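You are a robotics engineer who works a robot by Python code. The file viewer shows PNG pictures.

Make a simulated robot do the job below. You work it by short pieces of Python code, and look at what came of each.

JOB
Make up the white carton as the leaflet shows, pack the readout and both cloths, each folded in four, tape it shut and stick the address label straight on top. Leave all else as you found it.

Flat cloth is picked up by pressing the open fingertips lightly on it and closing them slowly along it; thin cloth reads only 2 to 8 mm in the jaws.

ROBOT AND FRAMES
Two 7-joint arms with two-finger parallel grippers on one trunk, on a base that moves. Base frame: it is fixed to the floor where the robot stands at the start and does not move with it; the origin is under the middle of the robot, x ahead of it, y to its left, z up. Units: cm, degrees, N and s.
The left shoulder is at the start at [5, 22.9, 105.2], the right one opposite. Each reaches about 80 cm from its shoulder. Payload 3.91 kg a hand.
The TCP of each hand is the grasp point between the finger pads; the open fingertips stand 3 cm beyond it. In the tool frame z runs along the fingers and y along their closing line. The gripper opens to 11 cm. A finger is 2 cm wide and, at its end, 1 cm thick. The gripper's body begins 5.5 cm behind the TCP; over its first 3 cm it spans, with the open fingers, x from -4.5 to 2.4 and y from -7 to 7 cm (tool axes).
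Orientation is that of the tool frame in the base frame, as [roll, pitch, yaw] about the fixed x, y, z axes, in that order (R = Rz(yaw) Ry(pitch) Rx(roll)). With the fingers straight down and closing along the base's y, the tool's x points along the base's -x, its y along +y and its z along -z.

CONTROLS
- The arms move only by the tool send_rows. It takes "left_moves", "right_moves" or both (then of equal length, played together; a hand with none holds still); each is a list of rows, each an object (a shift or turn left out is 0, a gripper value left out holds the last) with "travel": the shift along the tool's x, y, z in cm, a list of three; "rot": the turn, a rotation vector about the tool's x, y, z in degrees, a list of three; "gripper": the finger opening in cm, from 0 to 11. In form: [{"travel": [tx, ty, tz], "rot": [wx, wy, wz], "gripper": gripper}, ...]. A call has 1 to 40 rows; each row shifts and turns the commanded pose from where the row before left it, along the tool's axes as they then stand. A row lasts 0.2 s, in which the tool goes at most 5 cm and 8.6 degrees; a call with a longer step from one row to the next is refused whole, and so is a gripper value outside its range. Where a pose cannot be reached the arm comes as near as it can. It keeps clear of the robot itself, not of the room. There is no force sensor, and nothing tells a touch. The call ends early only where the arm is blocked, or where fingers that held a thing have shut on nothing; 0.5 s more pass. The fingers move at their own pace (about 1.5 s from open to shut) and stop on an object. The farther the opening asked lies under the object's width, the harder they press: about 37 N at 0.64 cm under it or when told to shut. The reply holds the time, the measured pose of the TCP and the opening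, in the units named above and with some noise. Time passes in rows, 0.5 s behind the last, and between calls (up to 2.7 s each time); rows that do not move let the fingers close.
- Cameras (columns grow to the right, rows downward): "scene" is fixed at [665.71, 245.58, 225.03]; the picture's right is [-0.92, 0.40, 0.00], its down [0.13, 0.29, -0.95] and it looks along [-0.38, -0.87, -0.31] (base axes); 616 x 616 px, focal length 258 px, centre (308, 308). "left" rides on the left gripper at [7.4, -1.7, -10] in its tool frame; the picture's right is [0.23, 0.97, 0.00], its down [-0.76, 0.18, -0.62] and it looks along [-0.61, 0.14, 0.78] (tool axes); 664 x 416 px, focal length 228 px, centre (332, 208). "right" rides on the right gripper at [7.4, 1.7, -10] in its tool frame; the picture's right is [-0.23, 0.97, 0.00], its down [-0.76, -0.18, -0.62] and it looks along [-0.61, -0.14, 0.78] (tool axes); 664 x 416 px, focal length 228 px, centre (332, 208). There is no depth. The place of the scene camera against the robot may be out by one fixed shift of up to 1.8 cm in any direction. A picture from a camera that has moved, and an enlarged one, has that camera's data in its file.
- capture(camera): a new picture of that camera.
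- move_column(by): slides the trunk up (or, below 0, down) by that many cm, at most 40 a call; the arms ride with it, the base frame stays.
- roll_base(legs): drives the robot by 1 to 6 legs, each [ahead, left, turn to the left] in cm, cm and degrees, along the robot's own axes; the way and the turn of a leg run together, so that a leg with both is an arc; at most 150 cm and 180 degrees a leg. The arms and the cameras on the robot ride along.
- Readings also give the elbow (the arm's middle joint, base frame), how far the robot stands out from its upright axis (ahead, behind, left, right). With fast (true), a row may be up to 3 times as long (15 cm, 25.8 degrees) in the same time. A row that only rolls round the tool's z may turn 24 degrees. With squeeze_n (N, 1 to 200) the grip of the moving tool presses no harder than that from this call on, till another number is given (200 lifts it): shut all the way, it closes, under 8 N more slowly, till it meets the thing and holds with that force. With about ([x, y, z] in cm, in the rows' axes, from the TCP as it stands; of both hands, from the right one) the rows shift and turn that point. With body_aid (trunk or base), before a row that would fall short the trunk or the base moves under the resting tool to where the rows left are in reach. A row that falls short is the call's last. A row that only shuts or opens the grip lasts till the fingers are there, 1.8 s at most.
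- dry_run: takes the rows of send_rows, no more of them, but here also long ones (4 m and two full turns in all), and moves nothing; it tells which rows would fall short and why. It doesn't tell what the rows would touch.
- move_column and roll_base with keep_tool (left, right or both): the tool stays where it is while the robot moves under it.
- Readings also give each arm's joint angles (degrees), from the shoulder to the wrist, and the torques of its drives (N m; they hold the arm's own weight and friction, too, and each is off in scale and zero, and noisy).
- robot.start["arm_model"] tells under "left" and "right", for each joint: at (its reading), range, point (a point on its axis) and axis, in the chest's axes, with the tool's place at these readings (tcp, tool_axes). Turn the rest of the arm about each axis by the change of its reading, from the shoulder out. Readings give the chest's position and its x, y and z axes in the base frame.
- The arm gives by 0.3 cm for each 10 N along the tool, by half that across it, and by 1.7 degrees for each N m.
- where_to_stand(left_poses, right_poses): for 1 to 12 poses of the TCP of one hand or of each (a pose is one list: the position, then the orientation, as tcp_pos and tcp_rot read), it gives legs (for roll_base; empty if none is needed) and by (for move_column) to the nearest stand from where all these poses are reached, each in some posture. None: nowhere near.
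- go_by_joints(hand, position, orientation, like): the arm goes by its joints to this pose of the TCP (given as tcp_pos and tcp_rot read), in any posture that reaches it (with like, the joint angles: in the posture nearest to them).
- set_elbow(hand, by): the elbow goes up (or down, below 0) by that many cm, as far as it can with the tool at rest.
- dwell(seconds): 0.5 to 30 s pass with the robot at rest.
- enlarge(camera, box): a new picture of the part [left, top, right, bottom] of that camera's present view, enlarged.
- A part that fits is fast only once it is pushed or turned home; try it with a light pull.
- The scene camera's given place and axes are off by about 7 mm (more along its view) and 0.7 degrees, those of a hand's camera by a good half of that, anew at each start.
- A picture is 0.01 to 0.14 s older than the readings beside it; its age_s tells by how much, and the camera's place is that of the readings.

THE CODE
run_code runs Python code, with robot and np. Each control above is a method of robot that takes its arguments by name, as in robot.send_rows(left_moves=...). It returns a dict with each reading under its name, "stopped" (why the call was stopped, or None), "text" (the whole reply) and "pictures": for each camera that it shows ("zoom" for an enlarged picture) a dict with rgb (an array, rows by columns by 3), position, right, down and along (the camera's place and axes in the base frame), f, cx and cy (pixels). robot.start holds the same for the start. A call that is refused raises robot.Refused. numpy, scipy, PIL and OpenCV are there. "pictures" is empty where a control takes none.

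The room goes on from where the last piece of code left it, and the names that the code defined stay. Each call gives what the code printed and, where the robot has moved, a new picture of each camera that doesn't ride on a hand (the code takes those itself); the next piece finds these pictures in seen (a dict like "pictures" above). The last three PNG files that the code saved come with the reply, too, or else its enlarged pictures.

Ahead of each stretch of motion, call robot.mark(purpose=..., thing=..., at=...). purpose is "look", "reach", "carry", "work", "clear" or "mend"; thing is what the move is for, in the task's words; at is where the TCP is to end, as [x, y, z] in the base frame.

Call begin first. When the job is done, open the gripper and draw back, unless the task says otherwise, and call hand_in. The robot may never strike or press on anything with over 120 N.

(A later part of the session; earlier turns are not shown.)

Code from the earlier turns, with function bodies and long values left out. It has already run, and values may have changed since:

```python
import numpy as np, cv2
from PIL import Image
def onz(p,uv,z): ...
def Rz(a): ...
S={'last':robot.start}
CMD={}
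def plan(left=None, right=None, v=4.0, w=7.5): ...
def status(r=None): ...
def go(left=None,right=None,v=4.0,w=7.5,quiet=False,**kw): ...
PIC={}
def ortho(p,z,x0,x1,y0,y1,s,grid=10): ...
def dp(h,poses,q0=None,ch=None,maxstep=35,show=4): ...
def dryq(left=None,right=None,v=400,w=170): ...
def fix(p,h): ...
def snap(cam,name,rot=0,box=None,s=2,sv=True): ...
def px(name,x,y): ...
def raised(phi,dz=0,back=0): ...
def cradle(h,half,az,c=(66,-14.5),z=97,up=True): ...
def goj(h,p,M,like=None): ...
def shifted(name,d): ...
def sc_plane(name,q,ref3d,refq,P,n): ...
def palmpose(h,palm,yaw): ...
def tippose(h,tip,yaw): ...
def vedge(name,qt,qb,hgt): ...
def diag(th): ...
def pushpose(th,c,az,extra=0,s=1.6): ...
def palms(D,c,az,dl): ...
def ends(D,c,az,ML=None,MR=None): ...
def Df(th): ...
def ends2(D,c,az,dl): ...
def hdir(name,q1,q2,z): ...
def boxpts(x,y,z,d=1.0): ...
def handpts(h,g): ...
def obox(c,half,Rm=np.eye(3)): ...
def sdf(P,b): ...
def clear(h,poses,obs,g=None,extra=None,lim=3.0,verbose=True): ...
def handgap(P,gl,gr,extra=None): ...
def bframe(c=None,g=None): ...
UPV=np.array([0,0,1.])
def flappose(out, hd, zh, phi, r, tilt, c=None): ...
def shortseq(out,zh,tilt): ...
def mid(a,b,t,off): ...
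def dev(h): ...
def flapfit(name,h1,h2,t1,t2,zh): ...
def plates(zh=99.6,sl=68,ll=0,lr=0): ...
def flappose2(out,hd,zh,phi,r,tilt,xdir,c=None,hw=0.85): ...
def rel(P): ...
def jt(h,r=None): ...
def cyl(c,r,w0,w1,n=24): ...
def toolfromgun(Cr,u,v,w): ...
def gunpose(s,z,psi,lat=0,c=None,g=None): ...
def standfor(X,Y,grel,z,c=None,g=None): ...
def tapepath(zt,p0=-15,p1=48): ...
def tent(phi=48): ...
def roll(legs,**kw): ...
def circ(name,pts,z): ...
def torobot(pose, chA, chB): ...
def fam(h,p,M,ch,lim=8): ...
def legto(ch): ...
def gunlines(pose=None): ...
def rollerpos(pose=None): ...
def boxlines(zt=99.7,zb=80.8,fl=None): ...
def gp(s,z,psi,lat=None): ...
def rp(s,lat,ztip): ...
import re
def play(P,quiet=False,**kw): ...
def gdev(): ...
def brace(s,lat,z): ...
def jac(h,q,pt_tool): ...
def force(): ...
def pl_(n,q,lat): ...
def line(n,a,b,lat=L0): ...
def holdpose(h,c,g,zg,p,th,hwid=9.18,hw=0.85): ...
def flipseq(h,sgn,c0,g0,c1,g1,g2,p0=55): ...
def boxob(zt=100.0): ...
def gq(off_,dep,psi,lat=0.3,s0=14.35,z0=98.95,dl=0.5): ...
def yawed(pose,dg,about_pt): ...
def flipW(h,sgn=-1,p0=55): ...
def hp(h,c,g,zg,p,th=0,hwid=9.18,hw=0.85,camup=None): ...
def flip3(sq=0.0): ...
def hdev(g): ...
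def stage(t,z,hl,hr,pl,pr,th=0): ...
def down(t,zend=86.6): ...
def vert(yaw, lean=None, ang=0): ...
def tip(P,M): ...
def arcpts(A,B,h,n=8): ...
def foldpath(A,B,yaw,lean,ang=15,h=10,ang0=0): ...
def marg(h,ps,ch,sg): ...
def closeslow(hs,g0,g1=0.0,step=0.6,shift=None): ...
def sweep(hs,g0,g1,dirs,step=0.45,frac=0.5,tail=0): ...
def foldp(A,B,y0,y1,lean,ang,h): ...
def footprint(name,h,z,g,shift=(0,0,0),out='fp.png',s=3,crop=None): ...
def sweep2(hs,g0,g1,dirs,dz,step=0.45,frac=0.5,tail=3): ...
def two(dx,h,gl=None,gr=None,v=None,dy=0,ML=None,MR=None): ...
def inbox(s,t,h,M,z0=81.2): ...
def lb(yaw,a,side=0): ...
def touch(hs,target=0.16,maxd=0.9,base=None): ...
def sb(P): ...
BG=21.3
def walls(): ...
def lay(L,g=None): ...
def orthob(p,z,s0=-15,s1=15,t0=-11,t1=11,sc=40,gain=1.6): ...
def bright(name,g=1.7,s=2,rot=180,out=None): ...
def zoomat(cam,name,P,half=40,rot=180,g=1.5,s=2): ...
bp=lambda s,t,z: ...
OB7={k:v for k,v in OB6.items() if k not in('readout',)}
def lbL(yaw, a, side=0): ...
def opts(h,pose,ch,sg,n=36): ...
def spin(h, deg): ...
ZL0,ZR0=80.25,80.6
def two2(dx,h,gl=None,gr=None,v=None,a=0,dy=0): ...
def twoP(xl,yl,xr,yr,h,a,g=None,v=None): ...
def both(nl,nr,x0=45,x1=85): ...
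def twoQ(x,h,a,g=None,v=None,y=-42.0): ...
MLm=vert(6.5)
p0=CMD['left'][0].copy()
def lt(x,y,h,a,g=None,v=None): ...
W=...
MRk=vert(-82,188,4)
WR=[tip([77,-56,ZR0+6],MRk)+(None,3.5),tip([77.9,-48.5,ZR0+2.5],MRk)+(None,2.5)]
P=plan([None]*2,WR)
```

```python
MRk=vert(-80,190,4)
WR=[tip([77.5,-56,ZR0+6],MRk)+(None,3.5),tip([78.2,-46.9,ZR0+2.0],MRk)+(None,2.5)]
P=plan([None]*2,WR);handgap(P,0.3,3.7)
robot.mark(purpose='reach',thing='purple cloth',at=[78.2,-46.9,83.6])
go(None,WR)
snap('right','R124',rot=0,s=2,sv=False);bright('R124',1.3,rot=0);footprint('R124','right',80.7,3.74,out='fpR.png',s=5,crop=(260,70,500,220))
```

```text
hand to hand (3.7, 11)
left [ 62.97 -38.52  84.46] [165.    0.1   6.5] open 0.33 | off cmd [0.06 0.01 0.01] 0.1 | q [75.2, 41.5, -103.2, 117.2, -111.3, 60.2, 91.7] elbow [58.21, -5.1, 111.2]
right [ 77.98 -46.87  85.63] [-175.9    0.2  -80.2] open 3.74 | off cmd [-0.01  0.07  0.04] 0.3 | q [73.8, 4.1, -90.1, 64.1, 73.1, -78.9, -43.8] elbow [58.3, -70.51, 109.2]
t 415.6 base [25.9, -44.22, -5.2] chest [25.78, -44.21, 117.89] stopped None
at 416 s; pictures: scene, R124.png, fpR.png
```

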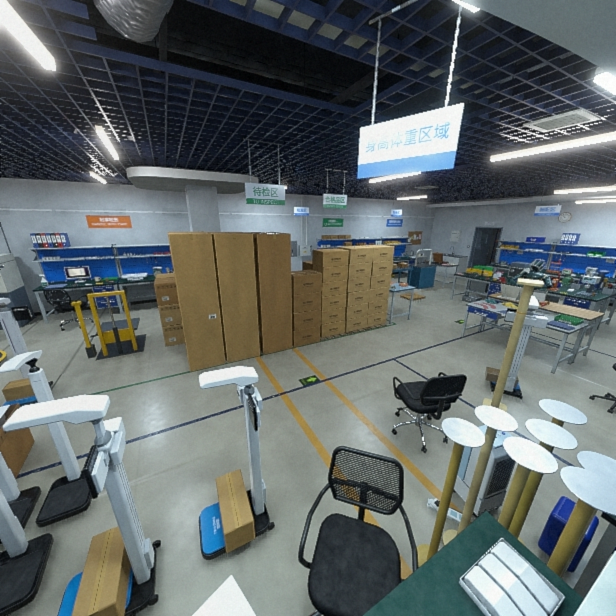

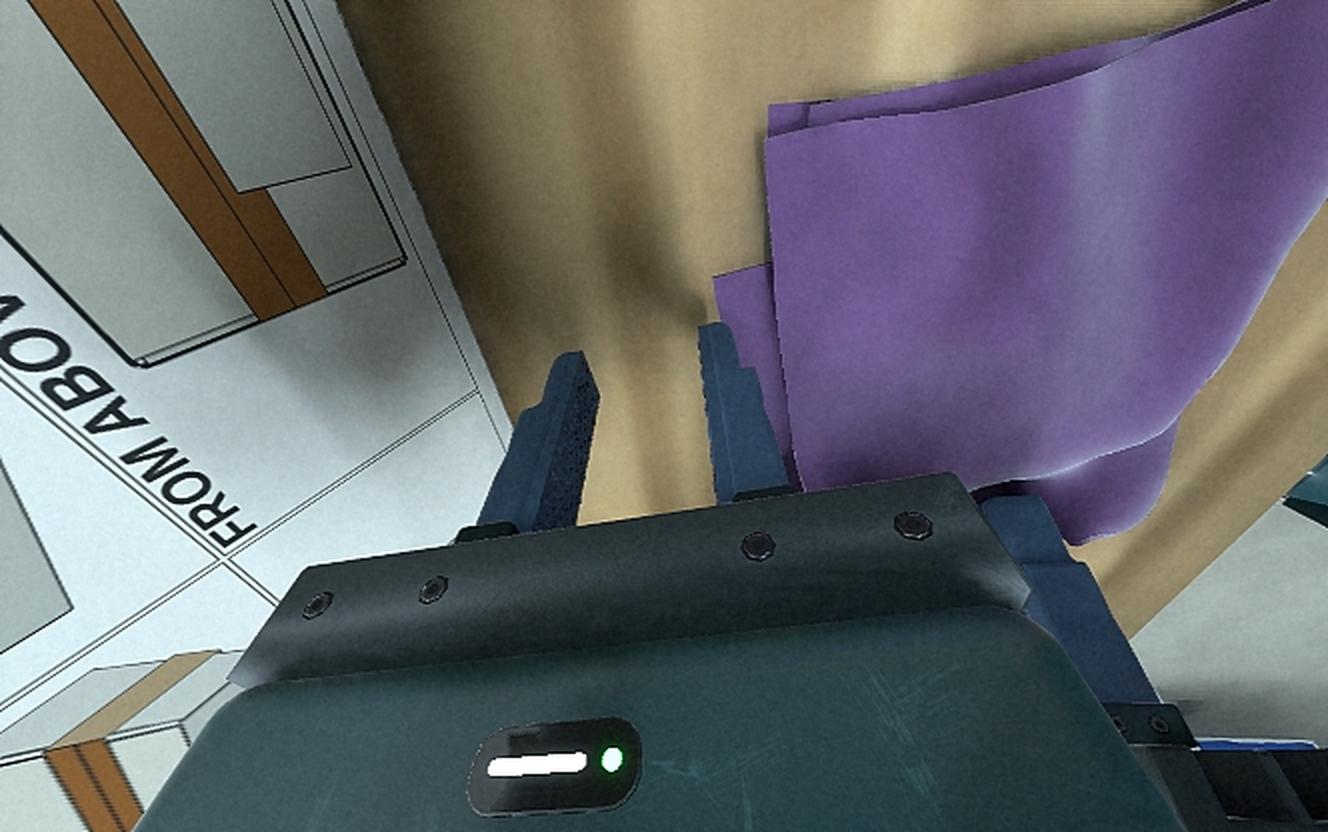

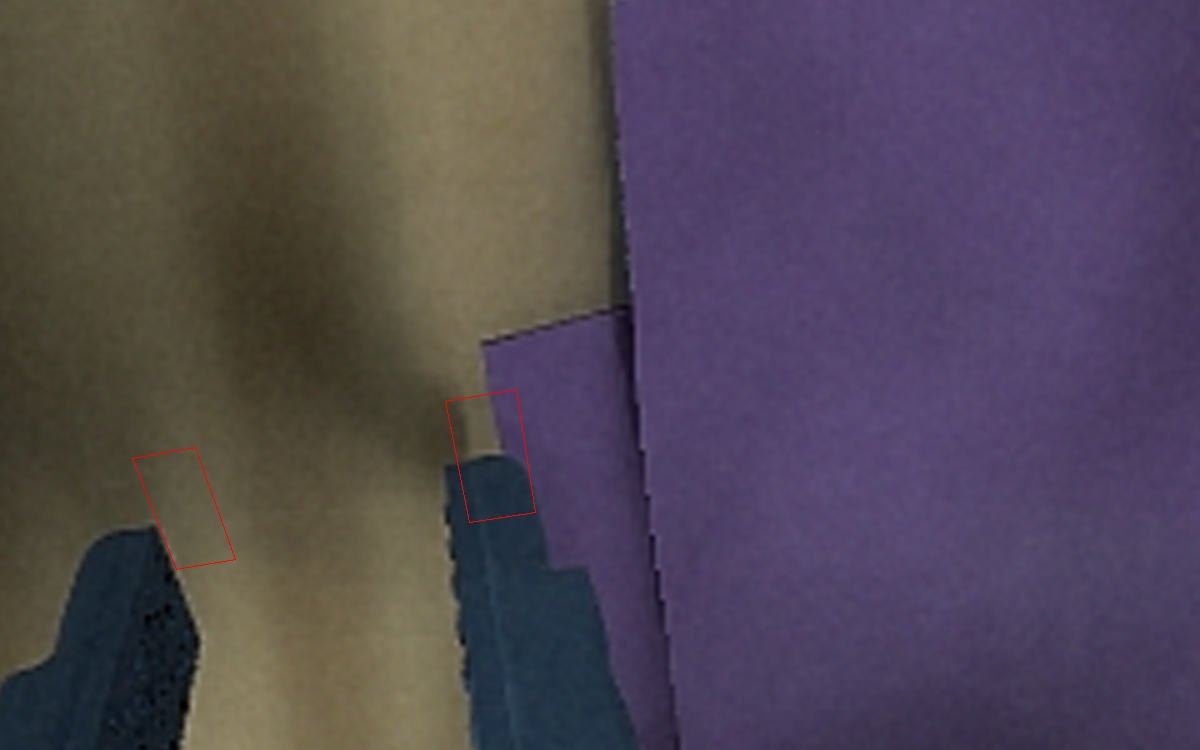

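```python
for xy in[(713,277),(772,263),(765,138),(768,105),(808,104),(803,490)]: print(xy,onz(*px('R124',*xy),80.75).round(1))
robot.mark(purpose='work',thing='purple cloth',at=[78,-51.4,83.7])
go(None,[tip([77.45,-47.4,81.3],MRk)+(None,1.0),tip([77.45,-47.4,80.68],MRk)+(None,0.5)],quiet=True)
touch(['right'],target=0.13)
p=CMD['right'][0].copy()
go(None,[(p+[0.45,-4.0,0],MRk,None,0.8)])
snap('right','R125',rot=0,s=2,sv=False);bright('R125',1.3,rot=0);snap('left','L89',rot=180,s=2,sv=False);bright('L89',1.4)
```

```text
(713, 277) [ 76.  -49.   80.8]
(772, 263) [ 74.1 -49.4  80.8]
(765, 138) [ 74.6 -53.   80.8]
(768, 105) [ 74.6 -53.8  80.8]
(808, 104) [ 73.6 -53.7  80.8]
(803, 490) [ 71.6 -38.3  80.8]
left [ 62.99 -38.51  84.45] [165.    0.1   6.5] open 0.33 | off cmd [0.08 0.02 0.  ] 0.1 | q [75.0, 41.5, -103.3, 117.1, -111.6, 60.0, 91.8] elbow [58.21, -5.1, 111.2]
right [ 77.71 -51.24  83.88] [-175.8    0.6  -80.2] open 3.74 | off cmd [0.02 0.2  0.21] 0.7 | q [72.5, 11.2, -91.3, 68.9, 73.0, -76.2, -45.4] elbow [57.5, -74.28, 108.7]
t 418.2 base [25.9, -44.22, -5.2] chest [25.8, -44.2, 118.0] stopped None
at 418 s; pictures: scene, R125.png, L89.png
```

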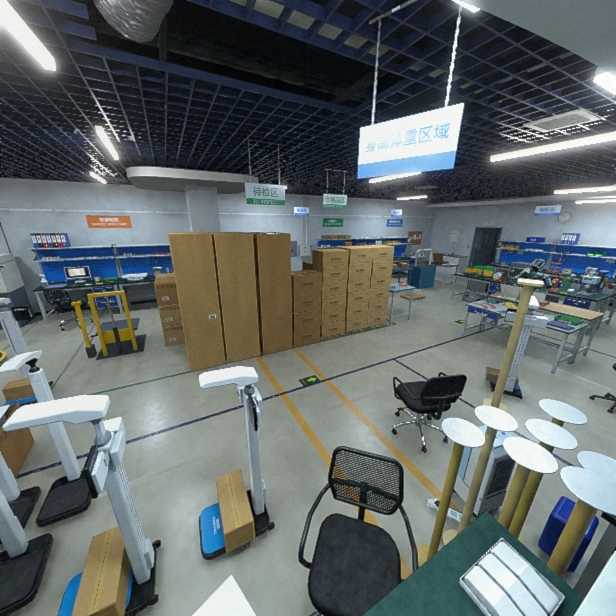

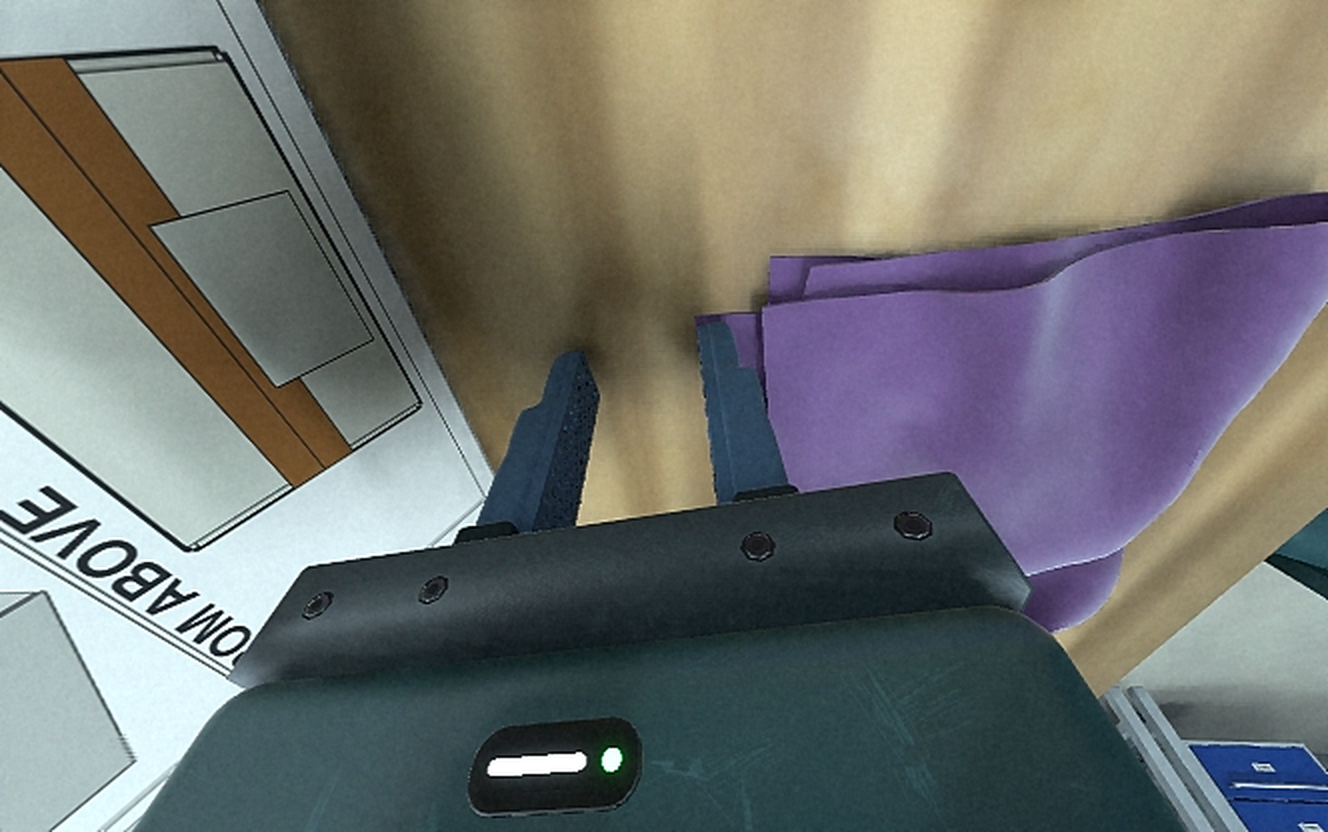

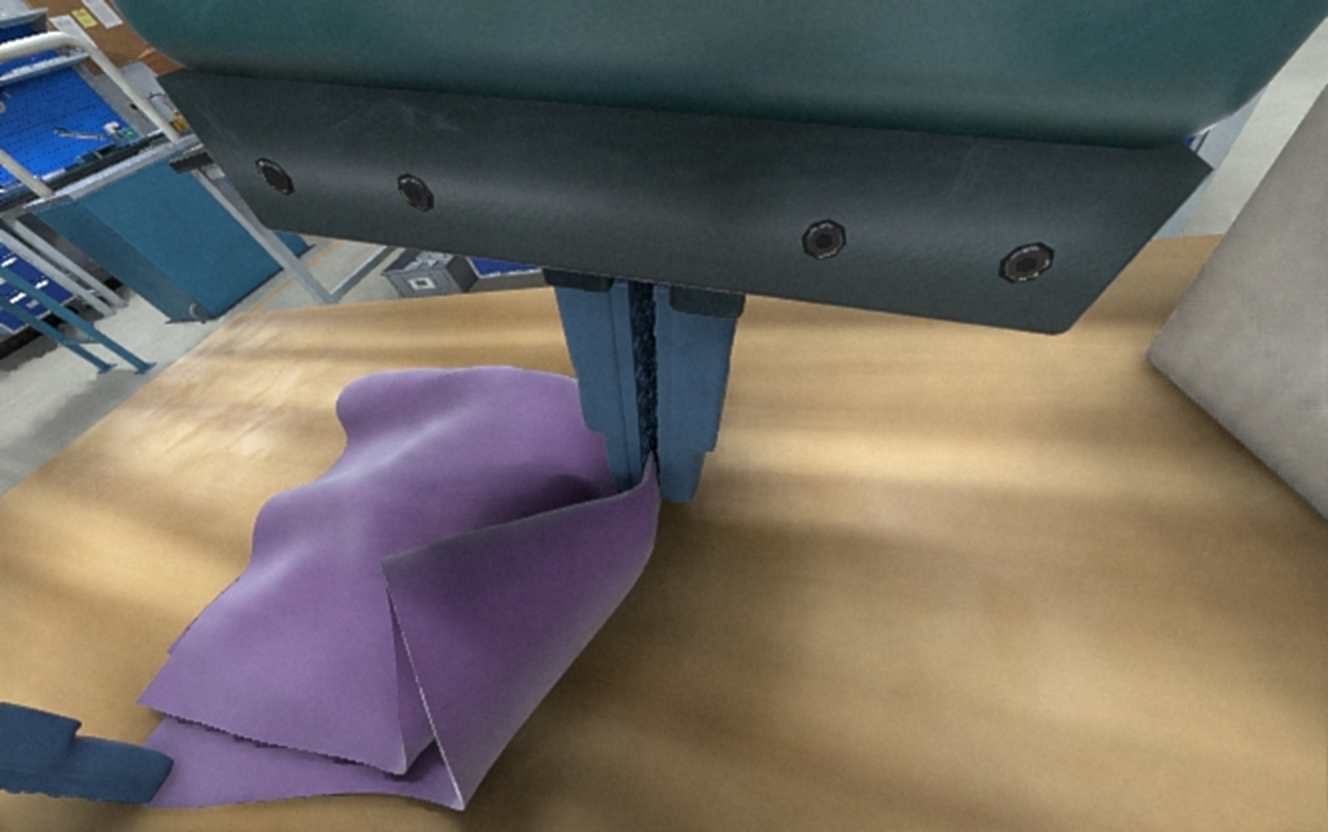

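```python
p=CMD['right'][0].copy()
WR=[(p+UPV*2.5,MRk,None,1.2),tip([76,-60,ZR0+9],vert(-85,-90,8))+(None,3),tip([70,-72,ZR0+15],vert(-90,-90,20))+(None,4)]
WL=[lt(63,-38.0,1.2,15,3.0,0.35),lt(62.8,-35.8,1.5,12,None,0.8),lt(64.5,-38,9,0,None,2.5)]
dryq(WL,WR);P=plan(WL,WR);clear('left',P['left'],OB7,g=3);handgap(P,3,3.7)
robot.mark(purpose='clear',thing='purple cloth',at=list(WL[-1][0].round(1)))
go(WL,WR)
snap('left','L90',rot=180,s=2,sv=False);bright('L90',1.4);zoomat('right','Zb',[66,-44,82],half=80,rot=0,g=1.4)
Image.fromarray(np.clip(ortho(PIC['L90'],80.6,50,78,-62,-28,34,5)*1.4,0,255).astype(np.uint8)).save('o.png')
```

```text
DRY: every row is in reach
left clearance {('finger', 'table'): (0.0, 2), ('body', 'near'): (1.5, 7), ('body', 'wr'): (1.4, 7)} of 12
hand to hand (6.2, 0)
left [ 64.56 -37.92  92.26] [-179.9    0.     6.5] open 3.04 | off cmd [0.06 0.08 0.01] 0.1 | q [87.9, 34.3, -100.3, 115.1, -96.5, 80.4, 93.4] elbow [61.01, -8.6, 116.6]
right [ 69.97 -73.04  98.37] [-179.9   20.2  -89.9] open 3.74 | off cmd [-0.03 -0.01 -0.05] 0.2 | q [75.4, 58.0, -73.6, 97.9, 99.8, -83.7, -57.2] elbow [43.8, -94.3, 113.89]
t 421.3 base [25.9, -44.21, -5.2] chest [25.82, -44.19, 117.91] stopped None
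at 421 s; pictures: scene, L90.png, Zb.png, o.png
```

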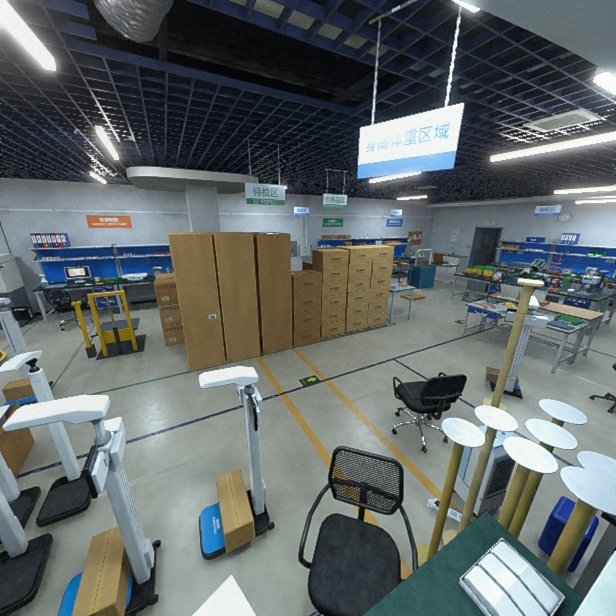

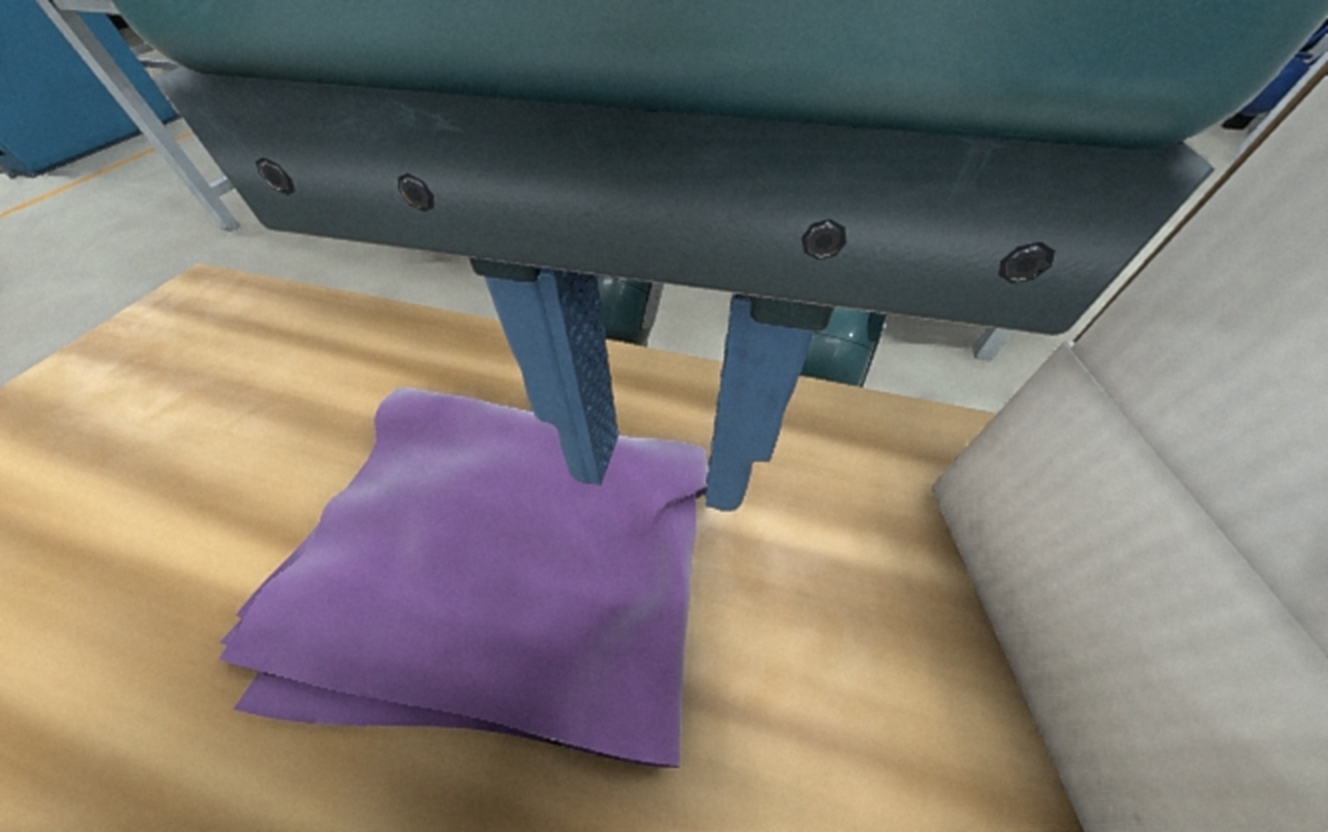

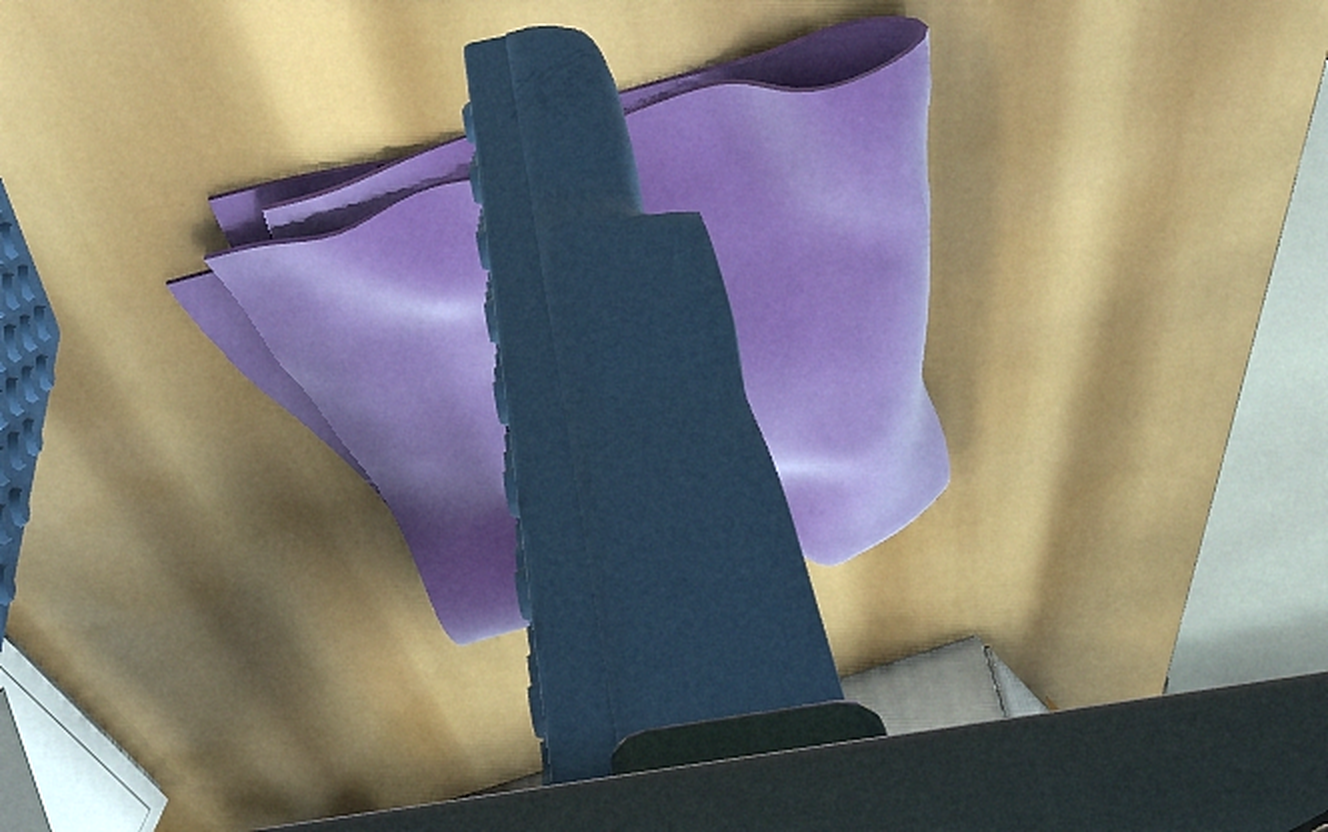

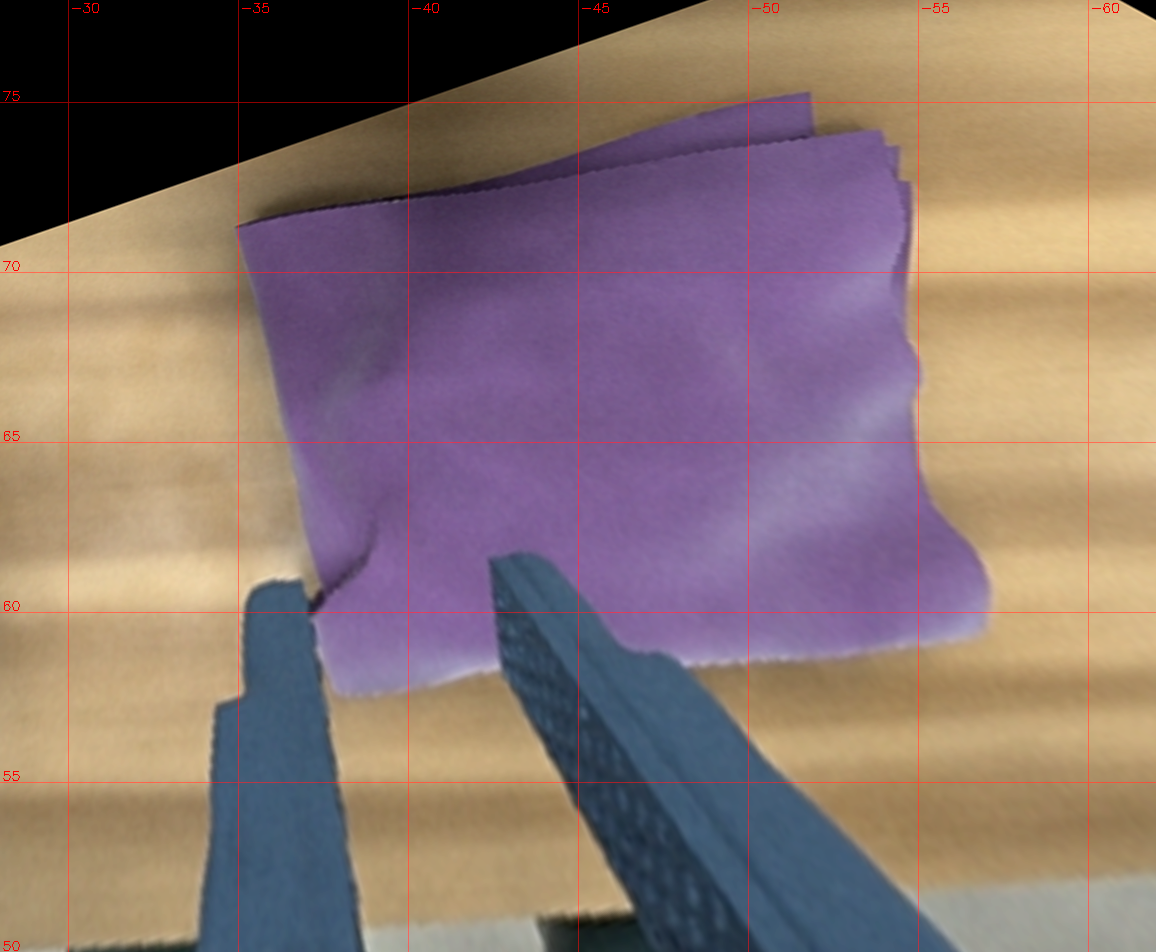

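```python
MLf=vert(11.5,101.5,2.5)
robot.mark(purpose='reach',thing='purple cloth',at=[65.3,-37.7,83.4])
go([tip([65.3,-37.65,82.6],MLf)+(3.9,2.2)])
snap('left','L91',rot=180,s=2,sv=False);footprint('L91','left',80.9,3.9,out='fpL.png',s=3,crop=(150,0,600,280))
```

```text
left [ 65.33 -37.51  85.58] [177.7  -0.3  11.6] open 3.94 | off cmd [ 0.06  0.01 -0.02] 0.4 | q [80.0, 34.9, -103.7, 111.0, -105.6, 72.8, 96.2] elbow [60.39, -8.21, 112.8]
right [ 69.99 -73.05  98.36] [-179.9   20.1  -89.9] open 3.74 | off cmd [-0.01 -0.02 -0.06] 0.2 | q [75.4, 57.9, -73.7, 97.8, 99.7, -83.8, -57.1] elbow [43.9, -94.3, 113.89]
t 422.5 base [25.9, -44.22, -5.2] chest [25.8, -44.22, 117.91] stopped None
at 422 s; pictures: scene, fpL.png
```

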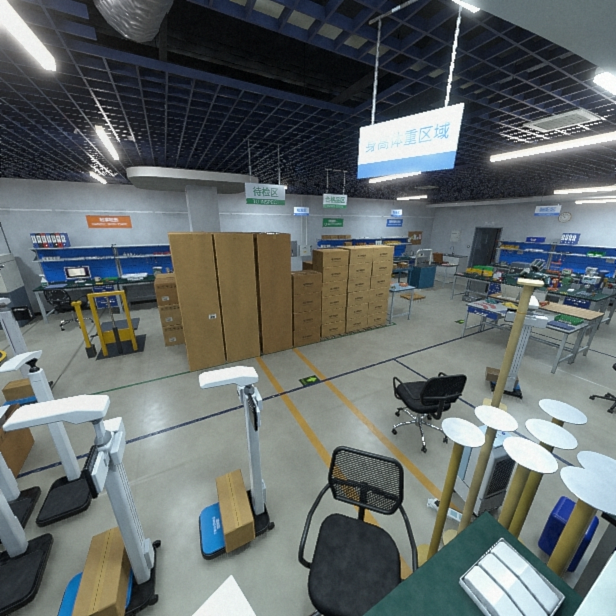

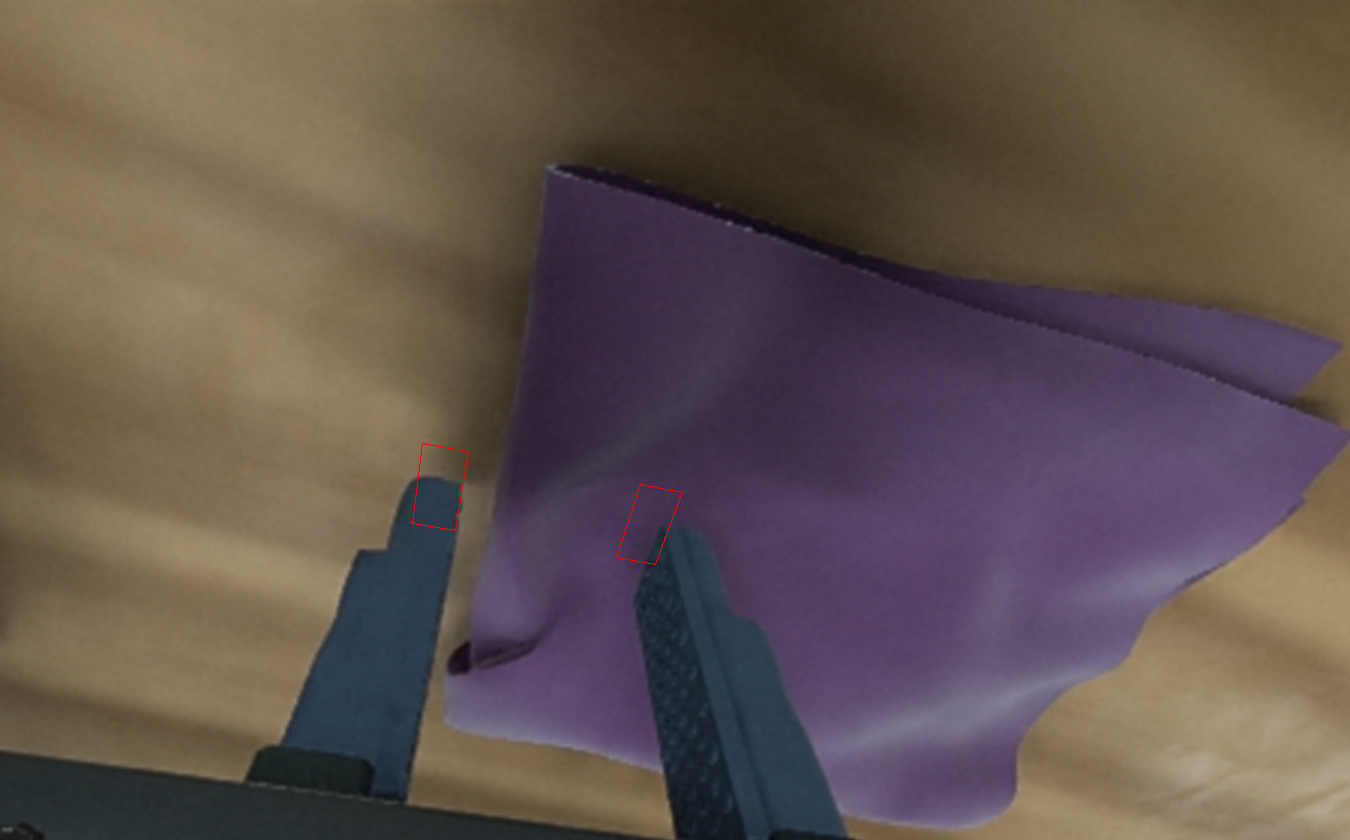

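```python
go([tip([65.1,-37.7,80.42],MLf)+(None,0.7)],quiet=True)
touch(['left'],target=0.15)
dv=Rz(11.5)@[0,-1,0]
sweep2(['left'],3.9,0.3,{'left':dv},{'left':0.0},tail=2)
p0=CMD['left'][0].copy()
robot.mark(purpose='carry',thing='purple cloth',at=list((p0+UPV*21).round(1)))
MLg=vert(11.5)
go([(p0+UPV*0.6,MLf,0,0.2),(p0+UPV*5+dv*1,MLg,None,1.3)])
snap('left','L92',rot=180,s=2,sv=False);bright('L92',1.4)
```

```text
{'left': (np.float64(80.2), array([0.05, 0.  , 0.19]))}
left [ 65.53 -39.22  83.43] [177.5   0.1  11.6] open 0.55 | off cmd [0.1  0.12 0.23] 0.1 | q [77.1, 31.2, -104.0, 106.7, -107.2, 71.3, 96.2] elbow [60.91, -9.99, 111.29]
right [ 69.96 -73.04  98.37] [-179.9   20.1  -89.9] open 3.74 | off cmd [-0.04 -0.01 -0.05] 0.2 | q [75.4, 57.9, -73.7, 97.8, 99.7, -83.8, -57.1] elbow [43.9, -94.3, 113.89]
t 426.5 base [25.9, -44.22, -5.2] chest [25.77, -44.21, 117.91] stopped None
left [ 65.72 -40.31  88.27] [-180.     0.1   11.6] open 0.31 | off cmd [0.09 0.01 0.07] 0.1 | q [82.8, 28.9, -101.7, 107.9, -100.8, 77.7, 97.7] elbow [61.81, -11.29, 113.99]
right [ 69.99 -73.06  98.35] [-179.9   20.1  -89.9] open 3.74 | off cmd [-0.01 -0.03 -0.07] 0.2 | q [75.4, 57.9, -73.7, 97.8, 99.7, -83.7, -57.2] elbow [43.9, -94.3, 113.89]
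t 428.3 base [25.9, -44.22, -5.2] chest [25.82, -44.23, 117.97] stopped None
at 428 s; pictures: scene, L92.png
```

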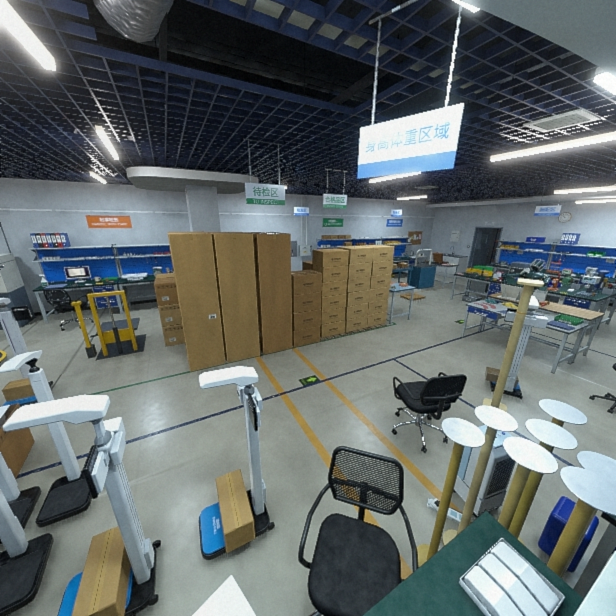

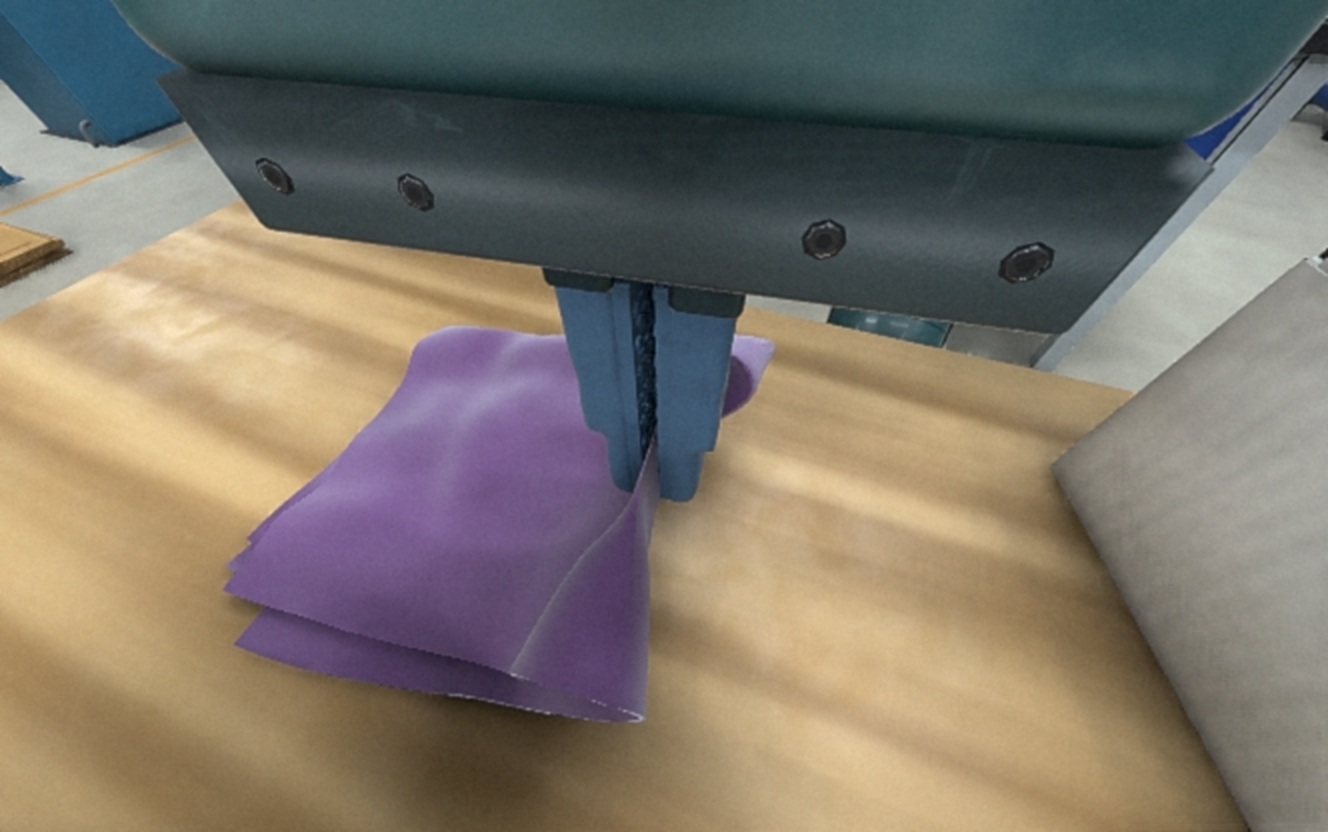

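```python
go([tip([66,-43,ZL0+21],MLg)+(None,2.0)])
snap('left','L93',rot=180,s=2,sv=False);bright('L93',1.3);snap('right','R126',rot=0,s=2)
WC=[tip([66,-40,ZL0+34],lb(-20,15))+(None,3),tip([64,-30,ZL0+40],lb(-55,27))+(None,3),inbox(-4,0.6,39.5,lb(BG-90,30))+(None,2.5)]
WI=lay([(-6.5,0.6,31,27,0,2.5),(-7.5,0.6,22.5,22,0,2),(-7,0.6,20.3,22,0,1.2),(-4,0.6,17.5,22,0,1.6),(1.5,0.6,12,22,3,1.8),(6,0.6,7.5,22,7,1.6),(8.3,0.6,5.8,22,7,1.0)])
dryq(WC+WI);P=plan(WC+WI);clear('left',P['left'],OB7,g=0.3);o=dp('left',P['left'][::2],q0=S['last']['left_joint angles'],show=4)
```

```text
left [ 66.04 -42.91 104.28] [179.9   0.1  11.5] open 0.31 | off cmd [0.04 0.09 0.03] 0.1 | q [98.1, 25.5, -89.5, 106.8, -81.7, 91.7, 98.4] elbow [62.4, -13.09, 122.09]
right [ 70.02 -73.03  98.33] [-179.9   20.1  -89.9] open 3.74 | off cmd [ 0.02 -0.   -0.09] 0.2 | q [76.4, 58.0, -75.1, 97.8, 100.1, -83.1, -57.3] elbow [43.89, -94.29, 114.21]
t 430.7 base [25.9, -44.22, -5.2] chest [25.82, -44.22, 117.98] stopped None
Traceback (most recent call last):
  File "code262", line 5, in <module>
    dryq(WC+WI);P=plan(WC+WI);clear('left',P['left'],OB7,g=0.3);o=dp('left',P['left'][::2],q0=S['last']['left_joint angles'],show=4)
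    ~~~~^^^^^^^
  File "code14", line 4, in dryq
    r=robot.dry_run(**{h+'_moves':torows(CMD[h],P[h]) for h in P});print('DRY:',r['text'])
Refused: the rows must be a list of 1 to 40 entries
at 432 s; pictures: scene, L93.png, R126.png
```

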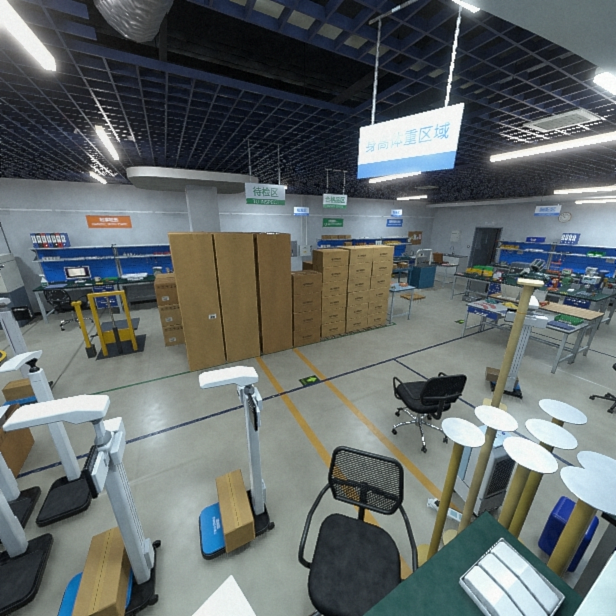

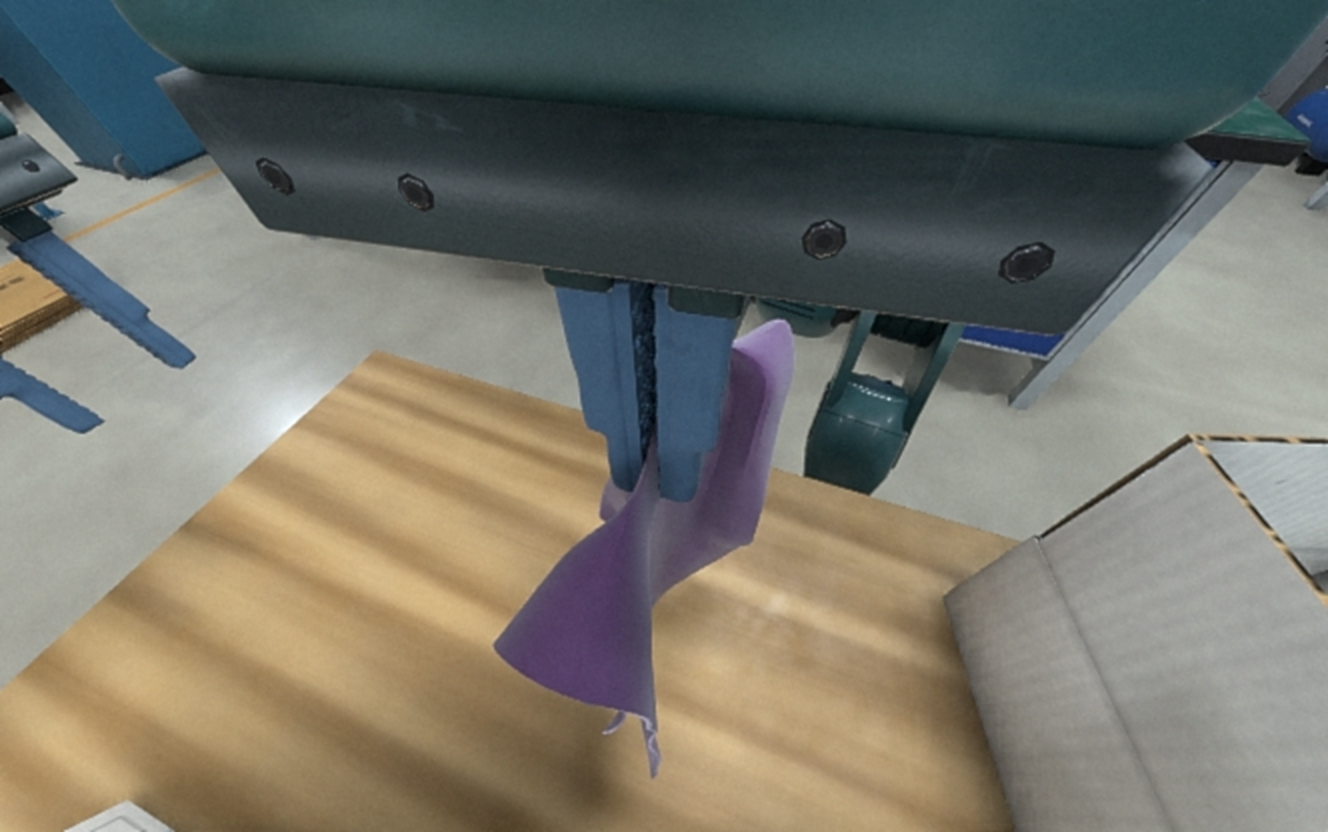

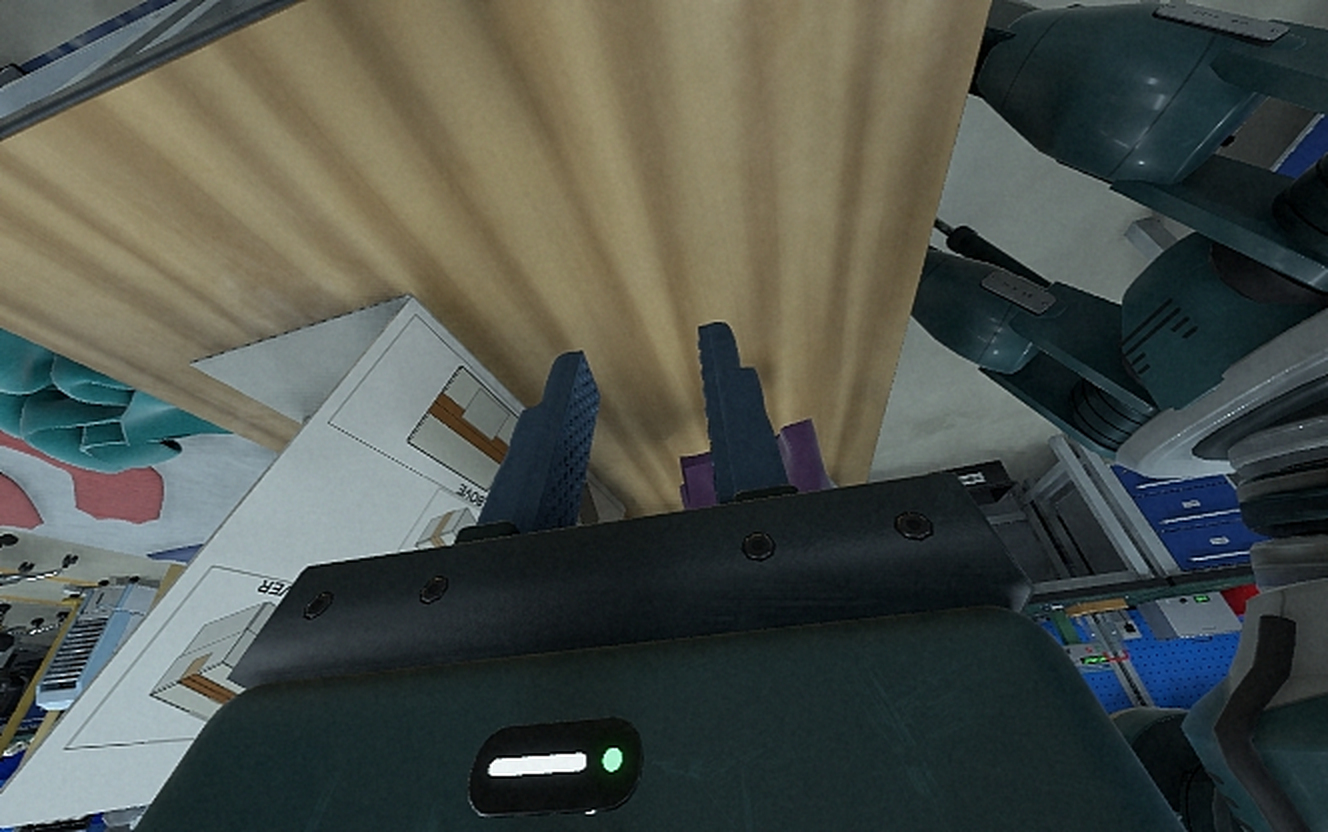

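```python
coarse=lambda W:[tuple(w[:3]) if w is not None else None for w in W]
dryq(coarse(WC+WI));P=plan(WC+WI);clear('left',P['left'],OB7,g=0.3);o=dp('left',P['left'][::2],q0=S['last']['left_joint angles'],show=4)
```

```text
DRY: left hand would fall short: row 4, 5, 6, 7, 8 (row 4: joint 4 at its end (1 is at the shoulder); short by 0.5 cm and 0.0 degrees; another posture of the arm reaches the last pose; with body_aid the robot looks for a place from which the rows are in reach)
left clearance {('body', 'near'): (2.3, 33), ('body', 'wl'): (2.2, 43), ('cam', 'wr'): (0.5, 43), ('body', 'far'): (1.2, 43)} of 44
left no posture at 11 [ 57.7 -14.3 113.2]
at 432 s; pictures: scene
```

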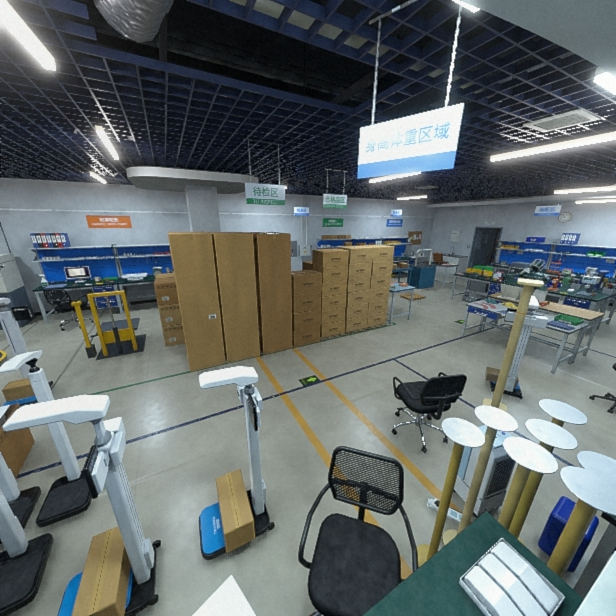

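```python
import linecache
ks=sorted([k for k in linecache.cache if k.startswith('code') and k[4:].isdigit()],key=lambda k:int(k[4:]))
print(len(ks),ks[:3],ks[-3:])
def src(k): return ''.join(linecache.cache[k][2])
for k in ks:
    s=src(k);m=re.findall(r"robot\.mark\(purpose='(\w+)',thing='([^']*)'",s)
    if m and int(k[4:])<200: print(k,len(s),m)
```

```text
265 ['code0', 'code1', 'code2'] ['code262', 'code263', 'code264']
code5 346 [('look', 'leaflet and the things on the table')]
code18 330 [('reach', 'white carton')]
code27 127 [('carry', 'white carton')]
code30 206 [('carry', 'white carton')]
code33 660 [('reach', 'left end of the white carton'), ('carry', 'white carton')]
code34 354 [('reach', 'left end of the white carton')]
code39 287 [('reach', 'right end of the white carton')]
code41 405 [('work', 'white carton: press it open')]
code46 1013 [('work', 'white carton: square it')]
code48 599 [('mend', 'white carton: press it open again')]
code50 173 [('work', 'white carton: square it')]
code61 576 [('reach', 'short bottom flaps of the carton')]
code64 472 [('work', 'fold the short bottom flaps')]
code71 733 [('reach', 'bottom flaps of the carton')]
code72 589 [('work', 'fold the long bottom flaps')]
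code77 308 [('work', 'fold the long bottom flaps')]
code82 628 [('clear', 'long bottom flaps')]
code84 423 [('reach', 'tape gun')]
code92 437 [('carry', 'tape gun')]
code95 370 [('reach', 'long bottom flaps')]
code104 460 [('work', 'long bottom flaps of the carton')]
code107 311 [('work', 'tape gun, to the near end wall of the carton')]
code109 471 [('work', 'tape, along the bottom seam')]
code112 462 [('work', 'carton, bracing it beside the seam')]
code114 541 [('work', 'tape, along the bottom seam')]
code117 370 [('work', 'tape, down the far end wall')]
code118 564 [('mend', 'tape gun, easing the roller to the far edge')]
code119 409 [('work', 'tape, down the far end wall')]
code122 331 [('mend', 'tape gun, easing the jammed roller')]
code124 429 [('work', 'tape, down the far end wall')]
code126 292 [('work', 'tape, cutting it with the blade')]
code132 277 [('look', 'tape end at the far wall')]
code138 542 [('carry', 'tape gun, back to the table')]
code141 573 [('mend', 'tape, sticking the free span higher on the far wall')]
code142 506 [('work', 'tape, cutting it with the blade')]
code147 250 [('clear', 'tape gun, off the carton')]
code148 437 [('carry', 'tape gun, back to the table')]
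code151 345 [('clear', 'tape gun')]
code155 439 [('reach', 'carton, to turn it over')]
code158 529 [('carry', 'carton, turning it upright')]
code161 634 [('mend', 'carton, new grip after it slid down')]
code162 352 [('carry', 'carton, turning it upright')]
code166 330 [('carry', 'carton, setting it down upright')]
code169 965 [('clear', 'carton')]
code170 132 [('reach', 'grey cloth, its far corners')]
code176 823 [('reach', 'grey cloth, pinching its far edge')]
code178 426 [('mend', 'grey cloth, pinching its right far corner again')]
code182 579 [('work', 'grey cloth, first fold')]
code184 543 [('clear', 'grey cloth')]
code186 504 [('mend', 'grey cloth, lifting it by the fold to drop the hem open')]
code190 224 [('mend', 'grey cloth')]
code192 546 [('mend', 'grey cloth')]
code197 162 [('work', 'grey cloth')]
at 432 s; pictures: none, as the robot has not moved
```

```python
import inspect
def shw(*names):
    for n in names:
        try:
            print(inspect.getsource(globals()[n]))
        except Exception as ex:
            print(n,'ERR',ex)
status()
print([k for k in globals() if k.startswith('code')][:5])
print(src)
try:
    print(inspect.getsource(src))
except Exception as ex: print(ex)
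```

```text
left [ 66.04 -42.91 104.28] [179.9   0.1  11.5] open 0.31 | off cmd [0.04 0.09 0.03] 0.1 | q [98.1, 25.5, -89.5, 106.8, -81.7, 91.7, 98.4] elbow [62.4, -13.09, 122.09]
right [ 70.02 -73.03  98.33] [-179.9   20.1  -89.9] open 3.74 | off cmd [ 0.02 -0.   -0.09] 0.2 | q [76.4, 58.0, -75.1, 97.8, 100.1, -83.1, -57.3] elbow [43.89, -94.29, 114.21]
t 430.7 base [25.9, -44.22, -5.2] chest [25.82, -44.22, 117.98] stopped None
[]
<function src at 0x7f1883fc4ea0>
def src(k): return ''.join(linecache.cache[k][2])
at 432 s; pictures: none, as the robot has not moved
```

```python
snap('scene','sc',rot=0,box=[500,255,600,345],s=1)
snap('right','r0',rot=180)
snap('left','l0',rot=180)
```

```text
at 432 s; pictures: sc.png, r0.png, l0.png
```

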